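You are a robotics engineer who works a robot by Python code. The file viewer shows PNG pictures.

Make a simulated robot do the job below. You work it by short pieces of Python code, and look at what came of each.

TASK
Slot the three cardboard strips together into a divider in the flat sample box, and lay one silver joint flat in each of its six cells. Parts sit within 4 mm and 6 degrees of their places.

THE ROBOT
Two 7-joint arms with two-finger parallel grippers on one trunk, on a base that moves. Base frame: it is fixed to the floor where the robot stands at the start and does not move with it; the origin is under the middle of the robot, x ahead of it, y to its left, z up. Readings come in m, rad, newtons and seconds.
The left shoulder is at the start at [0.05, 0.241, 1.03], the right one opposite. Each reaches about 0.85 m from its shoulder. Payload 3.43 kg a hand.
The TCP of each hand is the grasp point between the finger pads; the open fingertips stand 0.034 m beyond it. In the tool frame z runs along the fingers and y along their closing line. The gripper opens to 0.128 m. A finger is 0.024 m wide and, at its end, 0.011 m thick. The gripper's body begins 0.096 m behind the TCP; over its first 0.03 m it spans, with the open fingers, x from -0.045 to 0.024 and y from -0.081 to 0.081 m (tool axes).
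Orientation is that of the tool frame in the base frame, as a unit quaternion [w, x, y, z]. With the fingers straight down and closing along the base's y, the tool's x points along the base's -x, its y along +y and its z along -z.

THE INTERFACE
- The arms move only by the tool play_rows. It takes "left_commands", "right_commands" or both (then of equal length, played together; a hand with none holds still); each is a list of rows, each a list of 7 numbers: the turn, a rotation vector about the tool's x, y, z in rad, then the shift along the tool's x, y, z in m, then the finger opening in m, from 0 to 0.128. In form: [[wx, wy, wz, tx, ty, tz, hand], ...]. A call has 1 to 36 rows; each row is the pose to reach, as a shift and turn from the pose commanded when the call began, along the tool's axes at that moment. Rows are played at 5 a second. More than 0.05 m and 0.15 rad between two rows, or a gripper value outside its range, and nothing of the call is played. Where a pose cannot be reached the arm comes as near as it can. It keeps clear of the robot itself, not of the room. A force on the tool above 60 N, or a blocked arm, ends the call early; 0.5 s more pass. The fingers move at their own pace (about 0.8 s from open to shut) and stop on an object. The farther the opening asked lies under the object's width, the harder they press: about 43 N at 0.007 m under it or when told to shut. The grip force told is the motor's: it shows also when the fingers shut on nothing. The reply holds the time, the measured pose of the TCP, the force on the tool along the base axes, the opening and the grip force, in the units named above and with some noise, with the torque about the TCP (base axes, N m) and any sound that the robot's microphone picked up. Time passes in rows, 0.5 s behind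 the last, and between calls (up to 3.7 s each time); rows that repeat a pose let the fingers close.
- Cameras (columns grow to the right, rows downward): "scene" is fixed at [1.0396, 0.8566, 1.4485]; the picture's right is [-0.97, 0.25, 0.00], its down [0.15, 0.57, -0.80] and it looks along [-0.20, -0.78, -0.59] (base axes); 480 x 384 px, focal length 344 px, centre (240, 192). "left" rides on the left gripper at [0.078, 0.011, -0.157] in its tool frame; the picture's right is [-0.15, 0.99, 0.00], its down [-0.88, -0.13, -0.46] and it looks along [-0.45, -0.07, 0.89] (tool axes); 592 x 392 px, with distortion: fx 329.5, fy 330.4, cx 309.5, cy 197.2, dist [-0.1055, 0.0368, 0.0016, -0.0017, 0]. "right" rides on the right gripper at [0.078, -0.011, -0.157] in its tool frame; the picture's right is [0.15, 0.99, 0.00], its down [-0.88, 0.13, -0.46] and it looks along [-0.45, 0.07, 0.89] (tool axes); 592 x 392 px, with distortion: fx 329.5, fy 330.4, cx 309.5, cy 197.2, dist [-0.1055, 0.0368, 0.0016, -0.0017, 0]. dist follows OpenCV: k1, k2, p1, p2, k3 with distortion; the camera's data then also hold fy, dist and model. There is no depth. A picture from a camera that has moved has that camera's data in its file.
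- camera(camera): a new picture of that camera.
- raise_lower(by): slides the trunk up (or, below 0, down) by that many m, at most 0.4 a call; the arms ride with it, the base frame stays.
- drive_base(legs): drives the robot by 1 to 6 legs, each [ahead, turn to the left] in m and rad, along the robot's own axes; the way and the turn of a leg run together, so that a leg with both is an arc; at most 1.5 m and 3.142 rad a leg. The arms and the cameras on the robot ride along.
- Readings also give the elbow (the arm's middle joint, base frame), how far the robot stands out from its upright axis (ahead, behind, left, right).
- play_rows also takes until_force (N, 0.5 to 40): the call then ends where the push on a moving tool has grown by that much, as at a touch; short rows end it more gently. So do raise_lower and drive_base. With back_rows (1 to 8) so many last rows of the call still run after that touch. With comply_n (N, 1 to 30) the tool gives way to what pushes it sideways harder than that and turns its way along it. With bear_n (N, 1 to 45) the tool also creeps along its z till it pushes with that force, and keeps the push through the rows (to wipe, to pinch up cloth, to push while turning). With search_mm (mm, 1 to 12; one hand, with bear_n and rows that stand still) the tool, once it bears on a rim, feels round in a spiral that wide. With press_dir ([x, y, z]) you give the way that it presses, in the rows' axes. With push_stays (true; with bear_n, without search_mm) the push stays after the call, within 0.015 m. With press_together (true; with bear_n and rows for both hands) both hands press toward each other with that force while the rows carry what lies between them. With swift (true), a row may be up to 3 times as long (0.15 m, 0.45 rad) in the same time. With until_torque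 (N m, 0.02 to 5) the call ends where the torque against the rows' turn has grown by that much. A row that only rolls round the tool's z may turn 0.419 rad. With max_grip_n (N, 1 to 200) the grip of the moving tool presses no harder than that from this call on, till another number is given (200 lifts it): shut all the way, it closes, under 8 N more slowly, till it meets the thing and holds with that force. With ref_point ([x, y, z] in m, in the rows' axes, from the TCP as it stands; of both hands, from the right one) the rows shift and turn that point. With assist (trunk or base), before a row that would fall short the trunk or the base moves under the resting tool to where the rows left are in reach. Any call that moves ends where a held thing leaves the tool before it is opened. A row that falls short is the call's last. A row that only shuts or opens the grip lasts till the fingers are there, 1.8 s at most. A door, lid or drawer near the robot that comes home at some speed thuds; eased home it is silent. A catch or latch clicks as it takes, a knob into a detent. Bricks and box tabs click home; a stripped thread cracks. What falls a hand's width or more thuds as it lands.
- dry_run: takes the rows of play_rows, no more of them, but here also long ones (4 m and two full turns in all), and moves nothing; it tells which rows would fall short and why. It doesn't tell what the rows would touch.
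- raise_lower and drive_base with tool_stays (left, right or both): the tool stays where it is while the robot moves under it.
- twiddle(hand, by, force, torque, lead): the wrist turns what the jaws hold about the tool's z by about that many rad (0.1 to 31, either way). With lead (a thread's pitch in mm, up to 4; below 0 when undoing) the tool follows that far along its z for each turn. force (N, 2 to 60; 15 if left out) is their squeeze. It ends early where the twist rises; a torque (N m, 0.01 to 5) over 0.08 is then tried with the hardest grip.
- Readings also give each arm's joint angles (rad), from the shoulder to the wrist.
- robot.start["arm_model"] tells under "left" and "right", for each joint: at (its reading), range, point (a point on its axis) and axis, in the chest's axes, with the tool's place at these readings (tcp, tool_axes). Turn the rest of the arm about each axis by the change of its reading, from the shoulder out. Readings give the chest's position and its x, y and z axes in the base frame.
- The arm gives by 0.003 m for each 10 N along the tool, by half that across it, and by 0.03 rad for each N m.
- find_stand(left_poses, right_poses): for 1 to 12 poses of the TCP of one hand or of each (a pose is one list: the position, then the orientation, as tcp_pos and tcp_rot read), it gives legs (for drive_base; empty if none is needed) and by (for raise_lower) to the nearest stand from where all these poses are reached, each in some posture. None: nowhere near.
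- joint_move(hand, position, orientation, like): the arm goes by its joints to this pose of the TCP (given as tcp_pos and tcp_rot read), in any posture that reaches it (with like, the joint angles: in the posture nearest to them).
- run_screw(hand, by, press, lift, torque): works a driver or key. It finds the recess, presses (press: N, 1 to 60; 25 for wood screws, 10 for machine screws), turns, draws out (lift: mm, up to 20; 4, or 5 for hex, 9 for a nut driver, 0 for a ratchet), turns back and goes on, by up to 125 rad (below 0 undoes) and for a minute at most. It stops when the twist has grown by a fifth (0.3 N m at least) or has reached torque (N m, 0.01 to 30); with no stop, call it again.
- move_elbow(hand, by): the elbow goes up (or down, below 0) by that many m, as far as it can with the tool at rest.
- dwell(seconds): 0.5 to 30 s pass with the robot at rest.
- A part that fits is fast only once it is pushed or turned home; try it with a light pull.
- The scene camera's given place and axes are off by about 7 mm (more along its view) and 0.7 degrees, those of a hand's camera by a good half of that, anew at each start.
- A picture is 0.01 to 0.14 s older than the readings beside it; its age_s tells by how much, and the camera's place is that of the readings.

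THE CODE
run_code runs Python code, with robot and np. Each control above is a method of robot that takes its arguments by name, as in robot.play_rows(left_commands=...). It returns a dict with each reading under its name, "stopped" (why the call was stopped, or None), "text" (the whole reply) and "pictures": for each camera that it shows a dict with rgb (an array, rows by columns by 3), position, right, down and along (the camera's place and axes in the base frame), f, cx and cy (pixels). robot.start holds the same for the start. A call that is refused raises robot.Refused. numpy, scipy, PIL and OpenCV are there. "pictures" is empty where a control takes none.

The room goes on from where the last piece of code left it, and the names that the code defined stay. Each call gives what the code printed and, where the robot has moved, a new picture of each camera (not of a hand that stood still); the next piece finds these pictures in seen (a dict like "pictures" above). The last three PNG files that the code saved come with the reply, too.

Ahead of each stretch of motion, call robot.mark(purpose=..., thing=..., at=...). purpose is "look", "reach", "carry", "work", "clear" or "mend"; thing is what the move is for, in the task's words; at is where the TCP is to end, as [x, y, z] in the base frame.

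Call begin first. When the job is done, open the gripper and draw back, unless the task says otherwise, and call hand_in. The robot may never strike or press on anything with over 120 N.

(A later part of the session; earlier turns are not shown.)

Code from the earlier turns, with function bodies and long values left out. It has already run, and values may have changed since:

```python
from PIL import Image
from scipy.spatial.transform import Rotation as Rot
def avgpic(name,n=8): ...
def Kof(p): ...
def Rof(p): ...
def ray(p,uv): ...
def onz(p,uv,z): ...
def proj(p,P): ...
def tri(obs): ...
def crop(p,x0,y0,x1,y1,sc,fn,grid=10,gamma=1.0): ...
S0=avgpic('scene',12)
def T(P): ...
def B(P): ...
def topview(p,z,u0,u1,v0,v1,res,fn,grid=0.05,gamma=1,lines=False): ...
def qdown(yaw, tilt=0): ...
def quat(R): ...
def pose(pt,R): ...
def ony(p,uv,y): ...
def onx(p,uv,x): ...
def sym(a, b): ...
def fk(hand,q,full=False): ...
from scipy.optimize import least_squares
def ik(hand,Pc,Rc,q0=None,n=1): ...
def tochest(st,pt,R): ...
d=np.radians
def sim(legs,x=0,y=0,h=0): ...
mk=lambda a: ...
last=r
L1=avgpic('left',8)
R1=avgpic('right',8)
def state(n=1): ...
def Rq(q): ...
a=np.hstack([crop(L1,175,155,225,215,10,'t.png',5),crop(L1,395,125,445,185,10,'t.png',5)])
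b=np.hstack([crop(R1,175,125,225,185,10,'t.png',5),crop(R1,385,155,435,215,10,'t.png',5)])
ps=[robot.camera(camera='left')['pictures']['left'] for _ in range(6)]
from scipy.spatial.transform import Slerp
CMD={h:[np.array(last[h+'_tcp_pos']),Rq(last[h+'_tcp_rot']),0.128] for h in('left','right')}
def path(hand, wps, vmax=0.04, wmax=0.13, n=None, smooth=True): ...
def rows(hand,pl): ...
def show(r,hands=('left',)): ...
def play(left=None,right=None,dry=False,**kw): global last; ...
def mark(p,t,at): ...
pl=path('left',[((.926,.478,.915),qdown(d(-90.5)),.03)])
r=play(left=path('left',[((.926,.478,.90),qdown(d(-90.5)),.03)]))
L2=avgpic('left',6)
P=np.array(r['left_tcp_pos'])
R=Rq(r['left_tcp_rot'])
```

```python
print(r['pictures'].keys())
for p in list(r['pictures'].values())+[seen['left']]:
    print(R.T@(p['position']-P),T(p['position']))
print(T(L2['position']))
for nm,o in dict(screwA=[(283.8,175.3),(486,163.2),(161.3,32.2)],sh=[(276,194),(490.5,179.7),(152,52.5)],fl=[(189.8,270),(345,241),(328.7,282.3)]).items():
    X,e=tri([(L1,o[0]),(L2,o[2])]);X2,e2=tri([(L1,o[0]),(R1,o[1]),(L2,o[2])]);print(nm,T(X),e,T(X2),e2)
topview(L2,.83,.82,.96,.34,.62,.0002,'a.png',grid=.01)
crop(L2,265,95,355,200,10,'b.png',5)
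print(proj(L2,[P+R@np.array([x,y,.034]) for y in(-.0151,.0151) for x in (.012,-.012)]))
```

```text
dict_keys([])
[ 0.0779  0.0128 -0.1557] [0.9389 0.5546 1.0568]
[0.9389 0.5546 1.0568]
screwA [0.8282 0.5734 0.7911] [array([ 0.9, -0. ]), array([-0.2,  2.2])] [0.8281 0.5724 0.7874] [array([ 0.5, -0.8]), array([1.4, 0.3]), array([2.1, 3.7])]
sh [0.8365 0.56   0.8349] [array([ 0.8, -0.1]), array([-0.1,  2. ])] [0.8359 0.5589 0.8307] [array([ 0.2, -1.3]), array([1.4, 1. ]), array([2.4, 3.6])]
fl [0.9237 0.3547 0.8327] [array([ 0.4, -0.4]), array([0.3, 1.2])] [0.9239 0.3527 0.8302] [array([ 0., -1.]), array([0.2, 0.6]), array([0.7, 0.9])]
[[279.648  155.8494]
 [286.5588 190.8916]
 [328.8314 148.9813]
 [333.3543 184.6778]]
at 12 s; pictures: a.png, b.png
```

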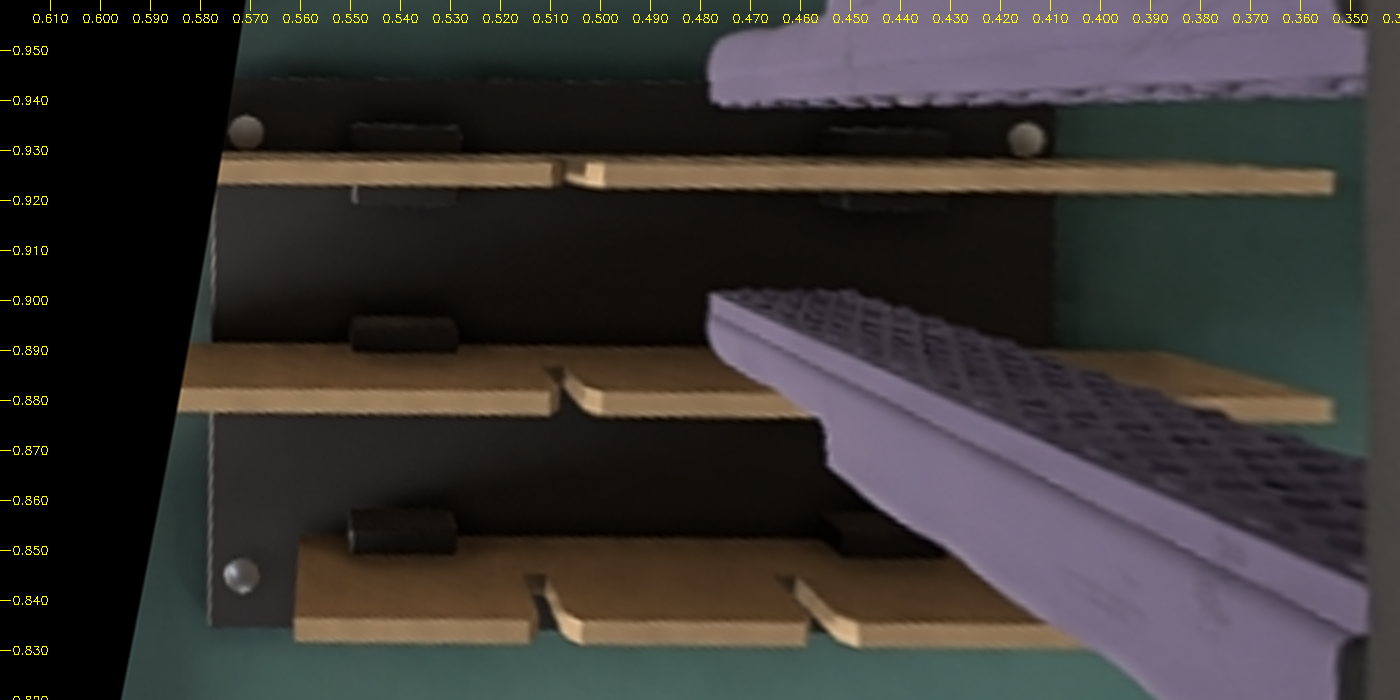

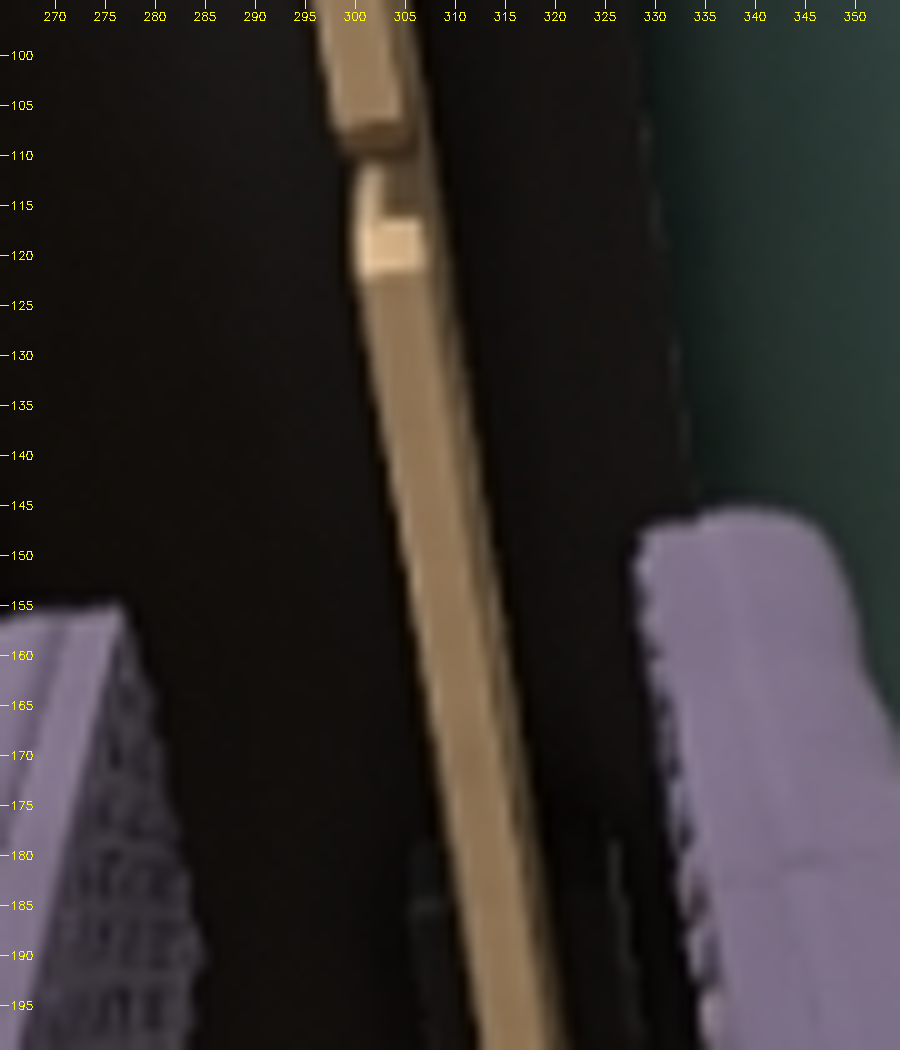

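```python
def nominal(hand):
    sg=1 if hand=='left' else -1
    al=np.array([-.4520,-.0670*sg,.8895]);al/=np.linalg.norm(al)
    ri=np.array([al[1],-al[0],0]);ri/=np.linalg.norm(ri)
    return np.array([.0777,.0114*sg,-.1567]),np.array([ri,np.cross(al,ri),al]).T
def tcp_of(p,hand):
    t,Rm=nominal(hand);U,_,Vt=np.linalg.svd(Rof(p));R=U@Vt@Rm.T
    return p['position']-R@t,R
VIEWS={'S0':(S0,'scene'),'L1':(L1,'left'),'R1':(R1,'right'),'L2':(L2,'left')}
OBS={'screwA':{'L1':(283.8,175.3),'R1':(486,163.2),'L2':(161.3,32.2),'S0':(177.5,194.9)},
 'screwB':{'R1':(365.4,167.7),'S0':(204.2,166)},
 'sh':{'L1':(276,194.3),'R1':(490.5,179.7),'L2':(152,52.5),'S0':(176,181)},
 'mh':{'L1':(314,209),'R1':(515,206.8),'S0':(155.7,186)},
 'fh':{'L1':(323,231.3),'R1':(508,232.5),'S0':(143,182.5)},
 'fl':{'L1':(189.6,270),'R1':(345,241),'L2':(328.7,282.3),'S0':(184,146)},
 'ml':{'R1':(345.4,215),'L2':(278.7,288),'S0':(195,149)},
 'fslot':{'L1':(266.8,247.3),'L2':(302.3,114.5)},
 'mslot':{'L1':(256,226.7),'L2':(238.3,124.3)},
 'sslot1':{'L1':(246.7,203.2),'L2':(175.6,129.2),'R1':(455,181.5)},
 'sslot2':{'L1':(215.4,213.6),'L2':(198,197.5)},
 'rackc':{'L1':(285.6,166.6),'R1':(491.5,155)},
 'boxNR':{'L1':(358.7,207.3),'S0':(137,197)},'boxNL':{'L1':(518.5,157),'S0':(70,258)},'boxFR':{'L1':(381.5,280.5),'S0':(92.5,185.3)}}
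FING=[('left',.128,-1,1,(199.5,167.2)),('left',.128,-1,-1,(211,200.5)),('left',.128,1,1,(410,136)),('left',.128,1,-1,(410.7,172)),
 ('left',.03,-1,1,(276.5,155.2)),('left',.03,-1,-1,(285,190)),('left',.03,1,1,(328.3,147.3)),
 ('right',.128,-1,1,(204.2,138.3)),('right',.128,-1,-1,(204.3,173.5)),('right',.128,1,1,(407.7,166.5)),('right',.128,1,-1,(398,198.5))]
DEL={k:np.zeros(6) for k in('left','right','scene')}
def cal(p,hand,dl=None):
    dl=DEL[hand] if dl is None else dl
    q=dict(p);U,_,Vt=np.linalg.svd(Rof(p));R=U@Vt
    q['position']=p['position']+R@dl[:3];R=R@Rot.from_rotvec(dl[3:]).as_matrix()
    q['right'],q['down'],q['along']=R.T;return q
def toolcam(hand,dl=None,rgb=None):
    q=dict(L1 if hand=='left' else R1);t,Rm=nominal(hand);q['position']=t;q['right'],q['down'],q['along']=Rm.T
    if rgb is not None:q['rgb']=rgb
    return cal(q,hand,dl)
def BA(verbose=True):
    global PTS
    names=list(OBS);X0=[tri([(VIEWS[v][0],uv) for v,uv in OBS[n].items()])[0] for n in names]
    def f(x,rep=False):
        D={'left':x[:6],'right':x[6:12],'scene':x[12:18]};fg=x[18:21];X=x[21:].reshape(-1,3)
        C={v:cal(p,h,D[h]) for v,(p,h) in VIEWS.items()};res=[]
        for n,P in zip(names,X):
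            e={v:proj(C[v],P)[0]-uv for v,uv in OBS[n].items()};res+=[a/.5 for a in e.values()]
            if rep:print(n,T(P),{v:a.round(1).tolist() for v,a in e.items()})
        TC={h:toolcam(h,D[h]) for h in('left','right')}
        for h,g,sy,sx,uv in FING:
            e=proj(TC[h],[sx*(.012+fg[0]),sy*(g/2+fg[1]),.034+fg[2]])[0]-uv;res.append(e/.6)
            if rep:print(h,g,e.round(1),end='; ')
        pr=np.r_[[.0025]*3,[.005]*3]
        return np.r_[np.concatenate(res),x[:6]/pr,x[6:12]/pr,x[12:18]/pr/2.2,fg/.0007]
    r=least_squares(f,np.r_[np.zeros(21),np.ravel(X0)],x_scale=.001,loss='soft_l1')
    x=r.x;DEL['left']=x[:6];DEL['right']=x[6:12];DEL['scene']=x[12:18]
    PTS={n:T(P) for n,P in zip(names,x[21:].reshape(-1,3))}
    if verbose:f(x,True)
    sd=np.sqrt(np.diag(np.linalg.inv(r.jac.T@r.jac)))
    print('\n',DEL,x[18:21],'\nsd',sd[:12])
BA()
Pt,Rt=tcp_of(L2,'left');print(T(Pt),np.degrees(T(Rot.from_matrix(Rt@CMD['left'][1].T).as_rotvec())))
```

```text
screwA [0.8305 0.5741 0.7861] {'L1': [0.6, 0.0], 'R1': [0.0, 0.0], 'L2': [-0.1, 0.3], 'S0': [-0.2, 0.2]}
screwB [0.8266 0.3894 0.7879] {'R1': [0.0, 0.1], 'S0': [0.3, 0.1]}
sh [0.8384 0.5603 0.8297] {'L1': [0.3, -0.6], 'R1': [-0.2, 0.7], 'L2': [-0.1, 0.1], 'S0': [-0.1, 0.1]}
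mh [0.8834 0.6065 0.8305] {'L1': [0.0, -0.3], 'R1': [-0.1, 0.1], 'S0': [-0.2, -0.4]}
fh [0.9288 0.6059 0.8301] {'L1': [0.1, -0.1], 'R1': [-0.1, 0.1], 'S0': [0.3, -0.0]}
fl [0.9251 0.3538 0.8295] {'L1': [0.1, 0.2], 'R1': [0.2, -0.3], 'L2': [0.1, 0.2], 'S0': [0.2, 0.3]}
ml [0.8799 0.3548 0.8299] {'R1': [0.1, -0.2], 'L2': [0.1, 0.0], 'S0': [-0.0, -0.3]}
fslot [0.9273 0.5032 0.8278] {'L1': [-0.8, 0.1], 'L2': [0.0, -0.2]}
mslot [0.8823 0.5043 0.8296] {'L1': [-0.6, 0.1], 'L2': [0.0, -0.2]}
sslot1 [0.8373 0.5088 0.8295] {'L1': [-0.6, 0.1], 'L2': [-0.1, -0.2], 'R1': [-0.1, 0.1]}
sslot2 [0.8368 0.4541 0.8301] {'L1': [0.1, -0.0], 'L2': [0.0, 0.0]}
rackc [0.8179 0.5813 0.7844] {'L1': [0.1, 0.3], 'R1': [0.0, -0.3]}
boxNR [0.9068 0.6737 0.8278] {'L1': [-0.2, -0.2], 'S0': [-0.7, -0.2]}
boxNL [0.9115 0.9344 0.8247] {'L1': [0.1, 0.1], 'S0': [0.1, 0.1]}
boxFR [1.0742 0.6703 0.8222] {'L1': [0.0, 0.1], 'S0': [0.1, 0.1]}
left 0.128 [ 0.6 -0.2]; left 0.128 [-0.2 -0.1]; left 0.128 [-0.2  0.1]; left 0.128 [-0.1  0.4]; left 0.03 [ 0.9 -0.1]; left 0.03 [-0.3 -0.1]; left 0.03 [0.1 0.3]; right 0.128 [-0.1  0.2]; right 0.128 [-0.2  0. ]; right 0.128 [ 0.2 -0.5]; right 0.128 [0.4 0. ]; 
 {'left': array([ 0.0025, -0.0001,  0.0025,  0.0001, -0.001 ,  0.0057]), 'right': array([ 0.0035, -0.0002, -0.0041, -0.0026, -0.0052,  0.005 ]), 'scene': array([-0.0009,  0.0001,  0.0001, -0.0037,  0.008 ,  0.005 ])} [-0.0002  0.0005  0.    ] 
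sd [0.0005 0.0006 0.0013 0.0025 0.0017 0.0026 0.0006 0.0008 0.0013 0.0033
 0.0023 0.0025]
[0.926  0.4776 0.8999] [ 0.2187  0.2269 -0.1028]
at 12 s; pictures: none, as the robot has not moved
```

```python
def snap(hand,name=None,n=6,sync=True):
    p=avgpic(hand,n);P,R=tcp_of(p,hand);p['P'],p['R']=P,R
    print(hand,'true tcp',T(P),'off cmd',T(P-CMD[hand][0]),np.degrees(T(Rot.from_matrix(R@CMD[hand][1].T).as_rotvec())).round(2))
    if sync:CMD[hand][0],CMD[hand][1]=P,R
    if name:VIEWS[name]=(p,hand)
    return p
def grip(hand,g,n=1): return [(CMD[hand][0],CMD[hand][1],g)]*n
snap('left',n=1)
Rg=qdown(d(-90.84))
pl=path('left',[((.927,.480,.838),Rg,.022)],vmax=.022)
pl+=[(pl[-1][0],Rg,0.0)]
r=play(left=pl,max_grip_n=25)
L3=snap('left','L3',sync=False)
```

```text
left true tcp [0.926  0.4776 0.8999] off cmd [ 0.     -0.0004 -0.0001] [ 0.22  0.23 -0.1 ]
stopped: None t 14.7
left pos [0.9255 0.4799 0.8377] cmd [0.927 0.48  0.838] roterr [-0.21 -0.15 -0.26] F [-0.5 -0.1 -0.5] M [-0.04  0.02  0.  ] w 0.0038 gf 25.7 q [1.499, 0.086, -1.674, 0.909, 1.583, -1.436, -0.56]
  > left joints allow a turn about the tool's z of: [2.443, -3.491]
  > chest position: [0.6163, 0.2309, 1.1369]
left true tcp [0.9263 0.4792 0.8357] off cmd [-0.0007 -0.0008 -0.0023] [-0.14 -0.1  -0.27]
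at 15 s; pictures: scene, left
```

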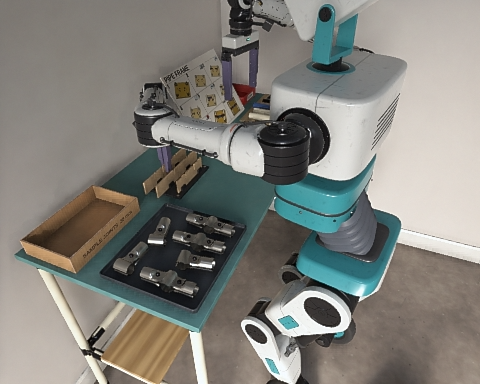

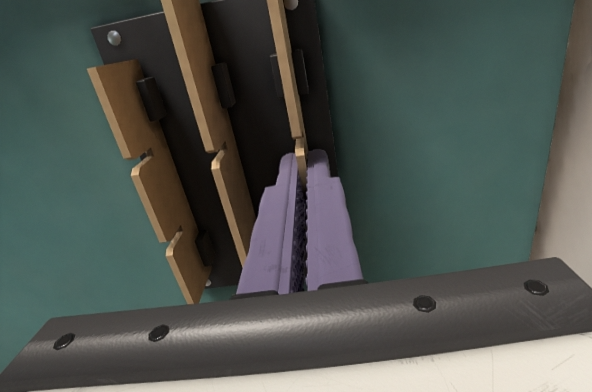

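```python
crop(L3,80,0,340,300,4,'a.png',10)
c=cal(L3,'left')
for n in('screwA','sh','fslot','mslot','sslot1','sslot2','screwB'):print(n,proj(c,B(PTS[n])))
```

```text
screwA [[114.3123  37.4338]]
sh [[92.2495 66.7214]]
fslot [[299.0391 145.7389]]
mslot [[213.8558 159.5308]]
sslot1 [[131.9696 166.2236]]
sslot2 [[167.3026 249.5561]]
screwB [[204.4424 284.3906]]
at 15 s; pictures: a.png
```

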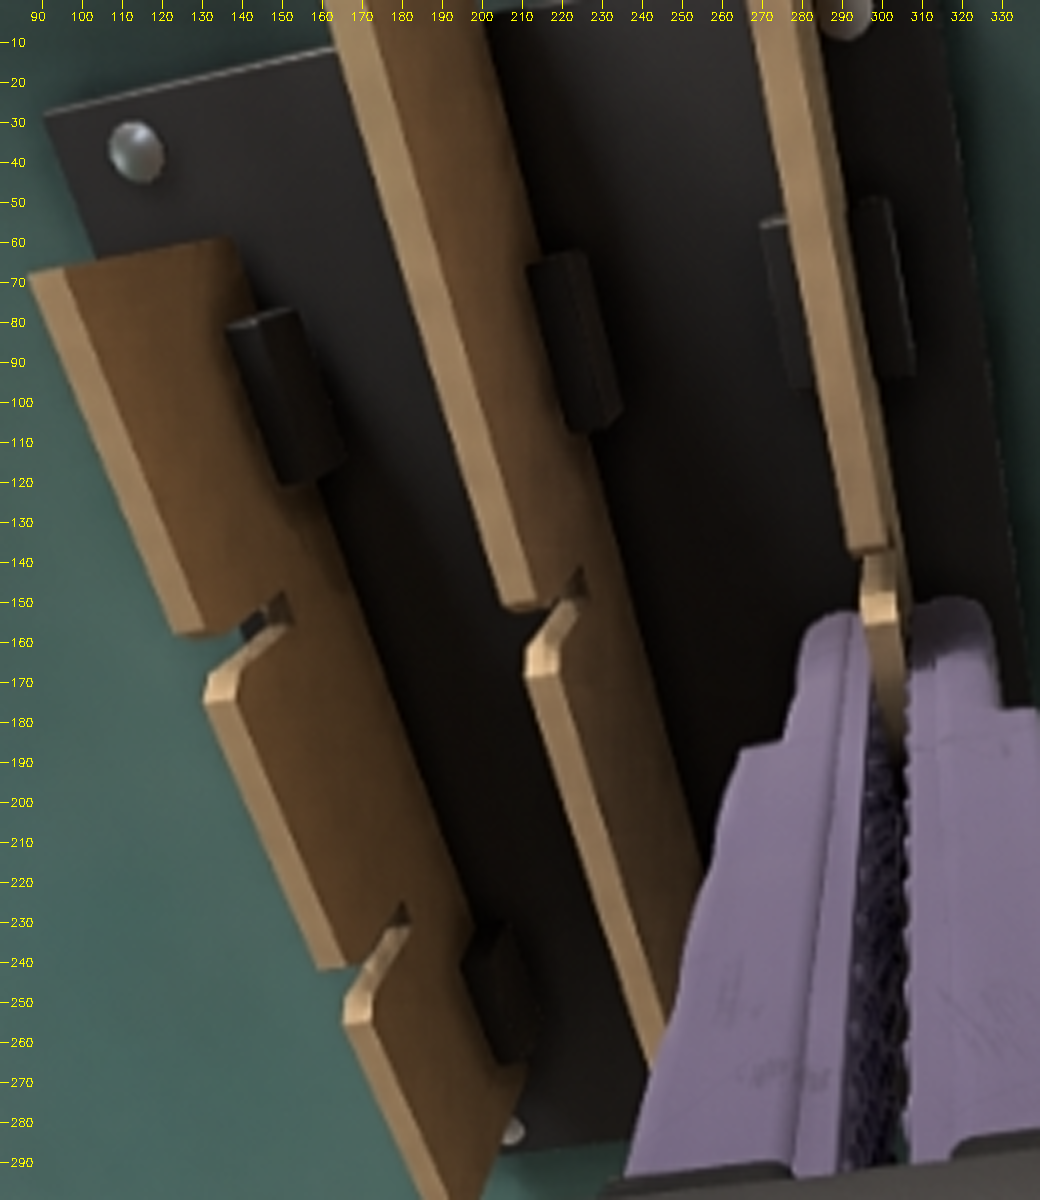

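```python
for n,uv in dict(screwA=(113.6,37.3),sh=(91.2,67),mslot=(212.4,160),sslot1=(130.7,166.5),sslot2=(165.6,248.3),screwB=(206.8,282),rackc=(90.5,28)).items():OBS[n]['L3']=uv
BA()
X=onz(cal(L3,'left'),[(298,146.5),(271.5,0)],PTS['mslot'][2]);print('slot in tool',(X-L3['P'])@L3['R'])
mark('carry','first long cardboard strip',(1.018,.803,.835))
pl=path('left',[((.927,.48,.875),Rg,0)],vmax=.02,n=3)
sv=list(CMD['left']);CMD['left']=list(pl[-1])
pl2=path('left',[((.932,.495,.91),Rg,0),((.96,.6,.955),Rg,0),((1.0,.74,.975),Rg,0),((1.012,.803,.975),Rg,0)],vmax=.04)
CMD['left']=sv
rr=play(left=pl+pl2,dry=True)
if 'every row' in rr['text']:
    r=play(left=pl+pl2)
    L4=snap('left','L4',sync=False)
    crop(L4,100,0,420,310,4,'a.png',10)
```

```text
screwA [0.8304 0.5737 0.7863] {'L1': [0.6, 0.1], 'R1': [-0.0, 0.0], 'L2': [-0.3, 0.2], 'S0': [-0.2, 0.1], 'L3': [0.1, 0.0]}
screwB [0.8282 0.3895 0.7854] {'R1': [-0.2, 0.4], 'S0': [0.0, 0.7], 'L3': [-0.1, -0.0]}
sh [0.8383 0.5599 0.83  ] {'L1': [0.2, -0.4], 'R1': [-0.3, 0.8], 'L2': [-0.4, 0.2], 'S0': [-0.1, -0.1], 'L3': [0.1, -0.1]}
mh [0.8832 0.6063 0.8305] {'L1': [0.1, -0.3], 'R1': [-0.1, 0.0], 'S0': [-0.2, -0.4]}
fh [0.9286 0.6058 0.83  ] {'L1': [0.2, -0.0], 'R1': [-0.1, 0.1], 'S0': [0.3, -0.1]}
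fl [0.9252 0.3539 0.8293] {'L1': [0.2, 0.1], 'R1': [0.2, -0.3], 'L2': [0.2, 0.2], 'S0': [0.3, 0.3]}
ml [0.8801 0.3549 0.8297] {'R1': [0.1, -0.2], 'L2': [0.1, 0.0], 'S0': [0.0, -0.3]}
fslot [0.9272 0.5031 0.8277] {'L1': [-0.8, 0.1], 'L2': [0.0, -0.2]}
mslot [0.8821 0.5043 0.8303] {'L1': [-0.6, 0.2], 'L2': [-0.6, -0.1], 'L3': [0.3, -0.1]}
sslot1 [0.8372 0.5086 0.8298] {'L1': [-0.6, 0.1], 'L2': [-0.5, -0.2], 'R1': [-0.1, 0.2], 'L3': [0.2, -0.0]}
sslot2 [0.8366 0.4545 0.83  ] {'L1': [0.3, -0.3], 'L2': [-0.7, -0.5], 'L3': [0.5, 0.7]}
rackc [0.8178 0.5814 0.7845] {'L1': [0.3, 0.2], 'R1': [0.2, -0.3], 'L3': [0.0, 0.1]}
boxNR [0.9065 0.6734 0.8276] {'L1': [-0.2, -0.2], 'S0': [-0.7, -0.2]}
boxNL [0.9109 0.9337 0.8242] {'L1': [0.1, 0.1], 'S0': [0.2, 0.1]}
boxFR [1.0738 0.6702 0.8217] {'L1': [0.1, 0.1], 'S0': [0.1, 0.1]}
left 0.128 [ 0.4 -0.4]; left 0.128 [-0.4 -0.2]; left 0.128 [-0.1  0.2]; left 0.128 [-0.   0.6]; left 0.03 [ 1.  -0.2]; left 0.03 [-0.3 -0.1]; left 0.03 [-0.1  0.3]; right 0.128 [-0.1  0.1]; right 0.128 [-0.2 -0. ]; right 0.128 [ 0.2 -0.5]; right 0.128 [0.4 0.1]; 
 {'left': array([ 0.0028, -0.0001,  0.0033,  0.0003, -0.0021,  0.0039]), 'right': array([ 0.0034, -0.0004, -0.0037, -0.0032, -0.0049,  0.0044]), 'scene': array([-0.0002, -0.0005,  0.002 , -0.0039,  0.0071,  0.0035])} [-0.0002  0.0004  0.    ] 
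sd [0.0004 0.0005 0.0012 0.0017 0.0016 0.0024 0.0006 0.0008 0.0013 0.003
 0.002  0.0024]
slot in tool [[ 0.0244  0.0002  0.0054]
 [ 0.0912 -0.0001  0.0052]]
14 rows; every row is in reach
stopped: None t 18.0
left pos [1.011  0.8034 0.9762] cmd [1.012 0.803 0.975] roterr [-0.21 -0.15 -0.26] F [-0.3  0.2  0.2] M [0.02 0.02 0.  ] w 0.0037 gf 25.8 q [1.728, 0.691, -1.616, 0.915, 1.635, -1.684, -1.162]
  > left joints allow a turn about the tool's z of: [1.745, -4.189]
  > chest position: [0.6163, 0.2309, 1.1372]
left true tcp [1.0106 0.8039 0.9741] off cmd [-0.0014  0.0009 -0.0009] [-0.01 -0.17 -0.27]
at 18 s; pictures: scene, left, a.png
```

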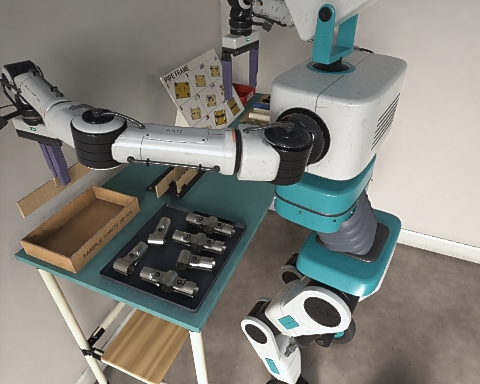

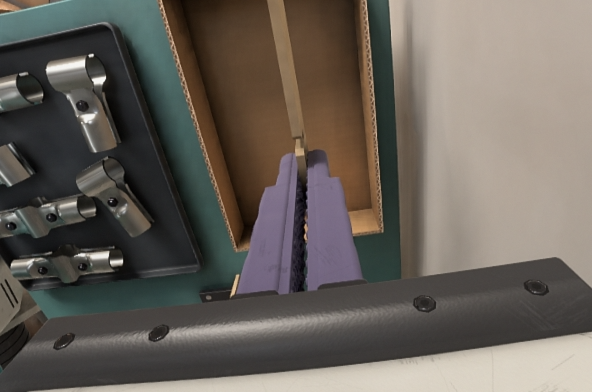

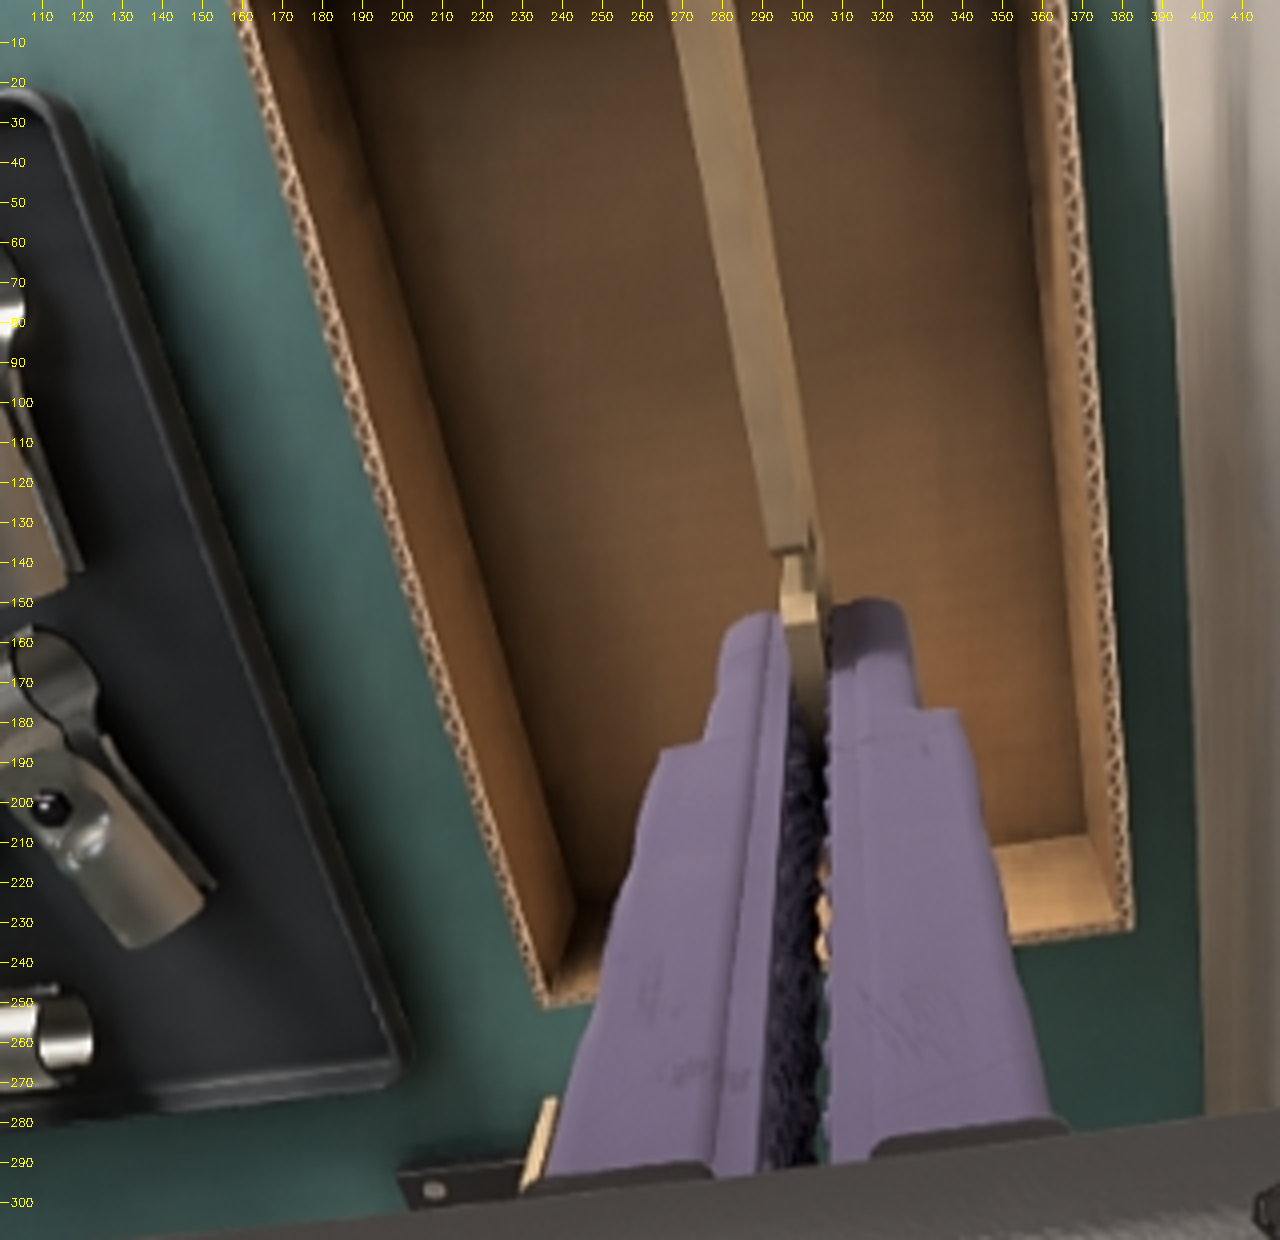

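```python
a=np.hstack([crop(L1,345,185,385,225,10,'t.png',5),crop(L1,490,138,530,178,10,'t.png',5),crop(L1,365,250,405,290,10,'t.png',5)])
b=np.hstack([crop(L4,220,218,260,258,10,'t.png',5),crop(L4,352,200,392,240,10,'t.png',5),crop(L4,192,268,232,308,10,'t.png',5)])
Image.fromarray(np.vstack([a,b])).save('t.png')
crop(S0,10,175,150,285,9,'b.png',5)
```

```text
at 18 s; pictures: t.png, b.png
```

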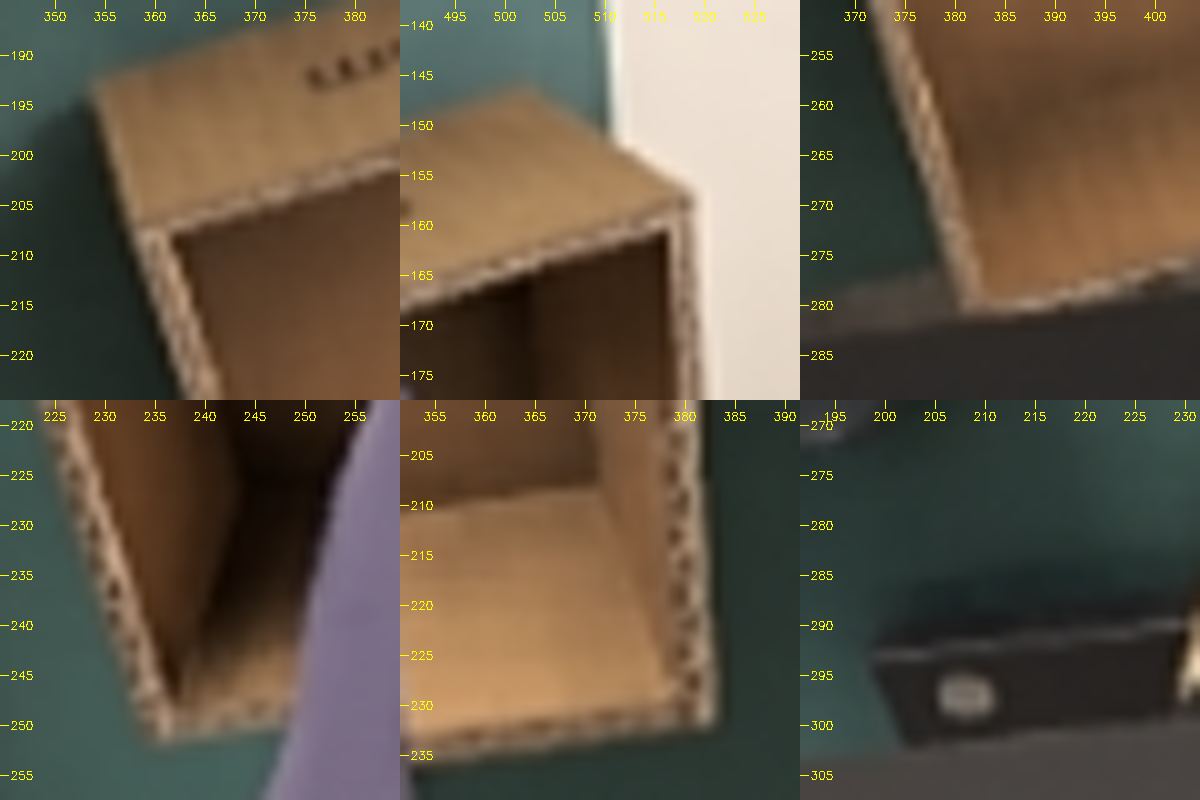

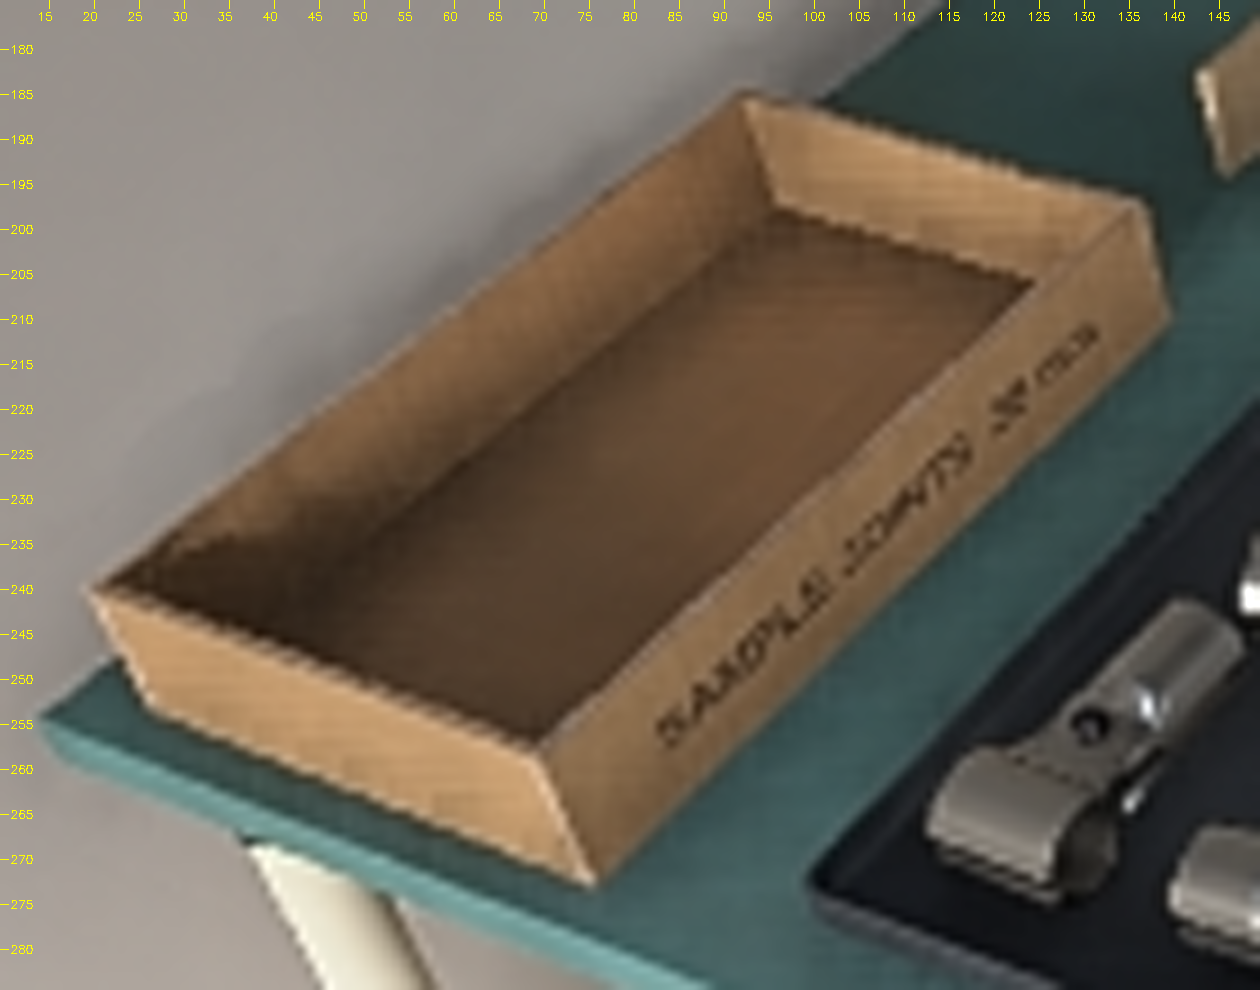

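```python
OBS['boxNR']={'L1':(358,207.3),'S0':(137,196.8),'L4':(235.2,251.8)}
OBS['boxNL']={'L1':(518.8,156.7),'S0':(69.8,258.7)}
OBS['boxFR']={'L1':(381,281.6),'S0':(92,184.6),'L4':(383,232.2)}
OBS['boxNRi']={'L1':(361.4,208.3),'L4':(237.6,249)}
OBS['boxFRf']={'S0':(96,197.6),'L4':(371.6,208)}
OBS['screwA']['L4']=(208,297);OBS['rackc']['L4']=(198.8,293.2)
BA()
def boxpt(b,sx,sy,top,inner):
    cu,cv,yaw,W,Ln,zt,z0,t=b
    x=sx*(W/2+(0 if inner else t));y=sy*(Ln/2+(0 if inner else t))
    return B([cu+x*np.cos(yaw)-y*np.sin(yaw),cv+x*np.sin(yaw)+y*np.cos(yaw),zt if top else z0+(t if inner else 0)])
BO=[('L1',(-1,-1,1,0),(358,207.3)),('S0',(-1,-1,1,0),(137,196.8)),('L4',(-1,-1,1,0),(235.2,251.8)),
('L1',(-1,1,1,0),(518.8,156.7)),('S0',(-1,1,1,0),(69.8,258.7)),('L1',(1,-1,1,0),(381,281.6)),('S0',(1,-1,1,0),(92,184.6)),('L4',(1,-1,1,0),(383,232.2)),
('L1',(-1,-1,1,1),(361.4,208.3)),('L4',(-1,-1,1,1),(237.6,249)),('L1',(-1,1,1,1),(516.3,160.2)),('L4',(1,-1,1,1),(379.3,229.8)),
('S0',(1,-1,0,1),(96,197.6)),('L4',(1,-1,0,1),(371.6,208)),('L4',(-1,-1,0,1),(244,225.5)),('S0',(1,1,1,0),(19,240.5)),
('L1',(-1,-1,0,0),(353.4,193.3)),('L1',(-1,1,0,0),(502.3,146)),('S0',(-1,1,0,0),(75.6,273.3)),('S0',(-1,-1,0,0),(139.6,209.8)),('S0',(1,1,0,0),(25.8,253.2))]
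def fitbox():
    C={v:cal(*VIEWS[v]) for v in VIEWS}
    f=lambda b:np.concatenate([proj(C[v],boxpt(b,*k))[0]-uv for v,k,uv in BO])
    r=least_squares(f,[.99,.8,-.015,.16,.255,.828,.78,.004],x_scale=.001);print(r.x,np.degrees(r.x[2]));print(r.fun.reshape(-1,2).round(1).tolist());return r.x
BOX=fitbox()
topview(cal(L4,'left'),BOX[5],.88,1.14,.65,.92,.00022,'a.png',grid=.01)
```

```text
screwA [0.8299 0.5741 0.7865] {'L1': [0.6, -0.2], 'R1': [0.0, -0.2], 'L2': [-0.3, 0.1], 'S0': [-0.1, 0.2], 'L3': [0.2, -0.1], 'L4': [0.5, 0.9]}
screwB [0.8283 0.3894 0.786 ] {'R1': [-0.2, 0.5], 'S0': [0.0, 0.5], 'L3': [-0.2, -0.0]}
sh [0.8381 0.5602 0.8307] {'L1': [0.1, -0.5], 'R1': [-0.2, 0.8], 'L2': [-0.5, 0.2], 'S0': [-0.1, -0.2], 'L3': [0.2, -0.1]}
mh [0.8831 0.6067 0.831 ] {'L1': [0.0, -0.3], 'R1': [-0.1, 0.0], 'S0': [-0.3, -0.4]}
fh [0.9285 0.6063 0.8305] {'L1': [0.1, -0.1], 'R1': [-0.1, 0.1], 'S0': [0.2, -0.1]}
fl [0.9256 0.354  0.8299] {'L1': [0.1, 0.0], 'R1': [0.2, -0.2], 'L2': [0.1, 0.2], 'S0': [0.2, 0.2]}
ml [0.8803 0.3549 0.8302] {'R1': [0.0, -0.1], 'L2': [0.0, -0.0], 'S0': [-0.0, -0.4]}
fslot [0.9273 0.5035 0.8284] {'L1': [-0.9, 0.1], 'L2': [0.0, -0.2]}
mslot [0.8822 0.5046 0.831 ] {'L1': [-0.7, 0.3], 'L2': [-0.6, -0.1], 'L3': [0.3, -0.1]}
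sslot1 [0.8371 0.5088 0.8305] {'L1': [-0.7, 0.0], 'L2': [-0.6, -0.2], 'R1': [-0.1, 0.2], 'L3': [0.2, -0.1]}
sslot2 [0.8367 0.4547 0.8309] {'L1': [0.3, -0.3], 'L2': [-0.7, -0.5], 'L3': [0.5, 0.7]}
rackc [0.8174 0.5818 0.7847] {'L1': [0.3, -0.0], 'R1': [0.2, -0.5], 'L3': [0.2, -0.0], 'L4': [-0.1, 0.8]}
boxNR [0.9061 0.6733 0.8275] {'L1': [0.0, -0.4], 'S0': [-0.6, 0.1], 'L4': [0.1, 0.2]}
boxNL [0.91   0.9353 0.8242] {'L1': [0.0, 0.1], 'S0': [0.1, 0.1]}
boxFR [1.073  0.67   0.8253] {'L1': [0.2, -0.1], 'S0': [0.5, -0.0], 'L4': [0.1, 0.0]}
boxNRi [0.9101 0.6776 0.8283] {'L1': [-0.1, 0.1], 'L4': [-0.0, -0.1]}
boxFRf [1.0684 0.6761 0.7797] {'S0': [0.0, -0.0], 'L4': [0.0, -0.0]}
left 0.128 [ 0.4 -0.6]; left 0.128 [-0.4 -0.3]; left 0.128 [-0.3  0.6]; left 0.128 [-0.3  1. ]; left 0.03 [ 0.6 -0.2]; left 0.03 [-0.7  0. ]; left 0.03 [0.1 0.4]; right 0.128 [0. 0.]; right 0.128 [-0.2 -0.1]; right 0.128 [ 0.1 -0.4]; right 0.128 [0.3 0.2]; 
 {'left': array([ 0.0027, -0.0002,  0.0022,  0.0002, -0.0014,  0.0019]), 'right': array([ 0.0034, -0.0005, -0.0047, -0.0041, -0.0048,  0.0036]), 'scene': array([-0.0007,  0.0001,  0.0028, -0.0033,  0.0074,  0.0038])} [-0.0001  0.0007  0.    ] 
sd [0.0004 0.0005 0.0012 0.0016 0.0015 0.0021 0.0006 0.0008 0.0013 0.003
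 0.0021 0.0023]
[ 0.991   0.8031 -0.012   0.1586  0.2541  0.8263  0.775   0.0043] -0.6893130929969083
[[-0.4, -0.8], [-0.3, 0.3], [0.2, 0.1], [0.9, -0.1], [0.1, -0.3], [0.7, 0.2], [0.3, -0.2], [0.3, 0.0], [-0.5, -0.4], [0.5, -0.7], [0.9, -0.3], [-0.2, -0.3], [0.2, -0.1], [0.3, 0.5], [1.1, 0.5], [0.6, -1.3], [0.4, -1.1], [0.4, -0.1], [0.4, -0.8], [0.1, 0.6], [1.2, 0.0]]
at 18 s; pictures: a.png
```

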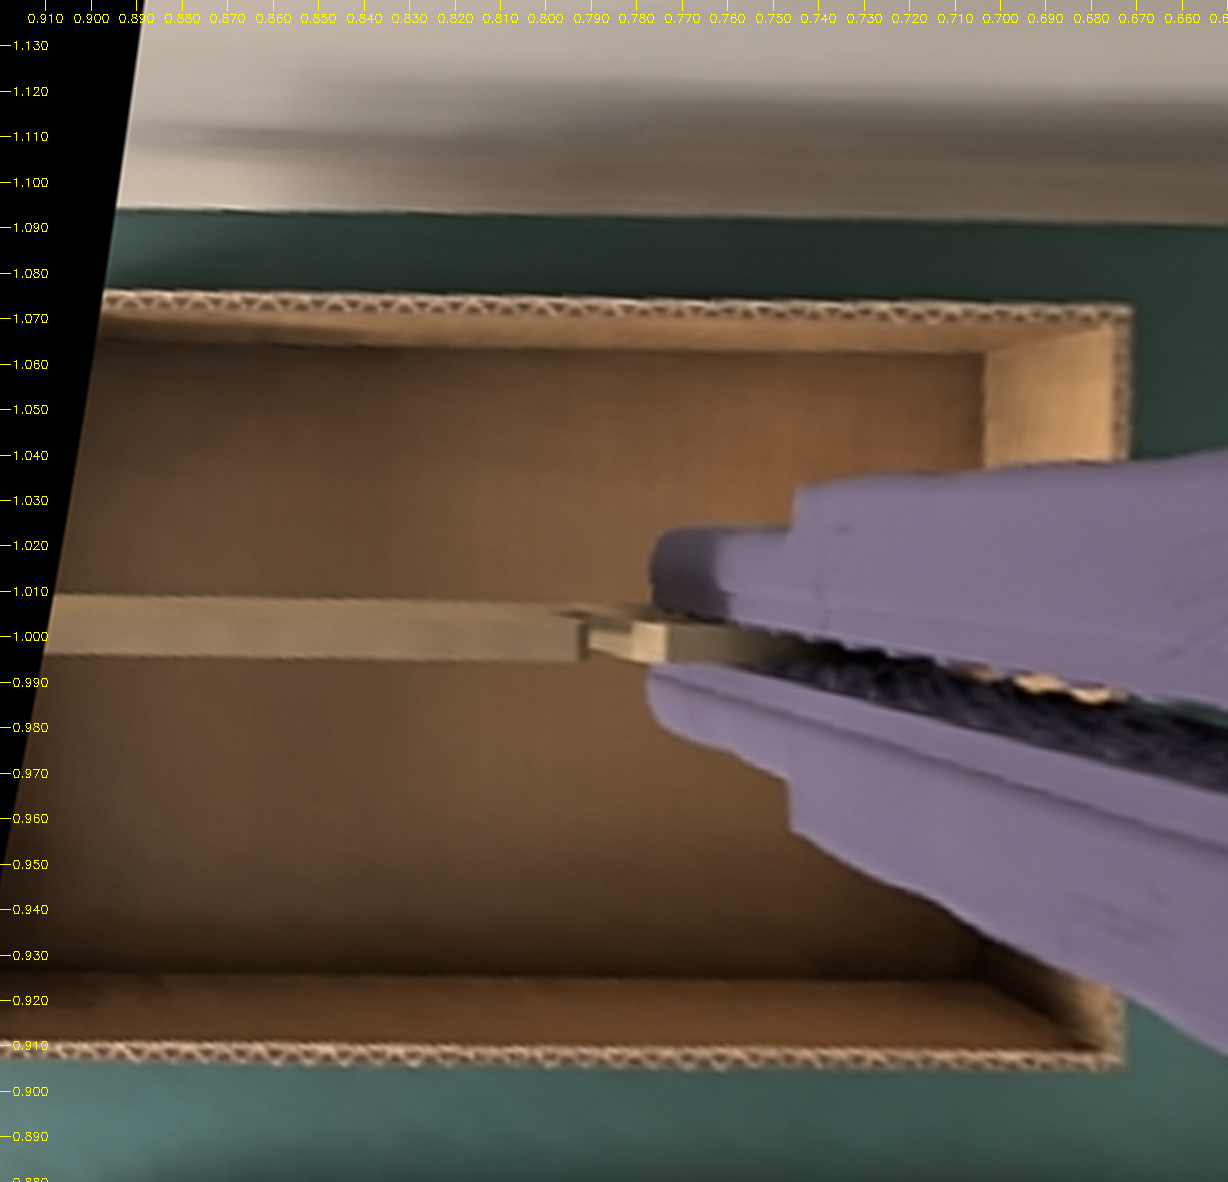

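```python
snap('left',n=1)
Rb=qdown(d(-90.75))
r=play(left=path('left',[((1.018,.8017,.886),Rb,0)],vmax=.025))
L5=snap('left','L5',sync=False)
topview(cal(L5,'left'),BOX[5],.88,1.10,.65,.92,.0002,'a.png',grid=.01)
```

```text
left true tcp [1.0106 0.8039 0.9741] off cmd [-0.0014  0.0009 -0.0009] [-0.01 -0.17 -0.27]
stopped: None t 19.4
left pos [1.0186 0.8003 0.886 ] cmd [1.018  0.8017 0.886 ] roterr [-0.31 -0.1   0.16] F [-0.  -0.3 -0.5] M [ 0.    0.   -0.02] w 0.0037 gf 26.3 q [1.559, 0.677, -1.602, 0.892, 1.592, -1.531, -1.162]
  > left joints allow a turn about the tool's z of: [1.745, -4.189]
  > chest position: [0.6163, 0.2309, 1.1372]
left true tcp [1.0202 0.7996 0.885 ] off cmd [ 0.0022 -0.0021 -0.001 ] [-0.17 -0.13  0.08]
at 19 s; pictures: scene, left, a.png
```

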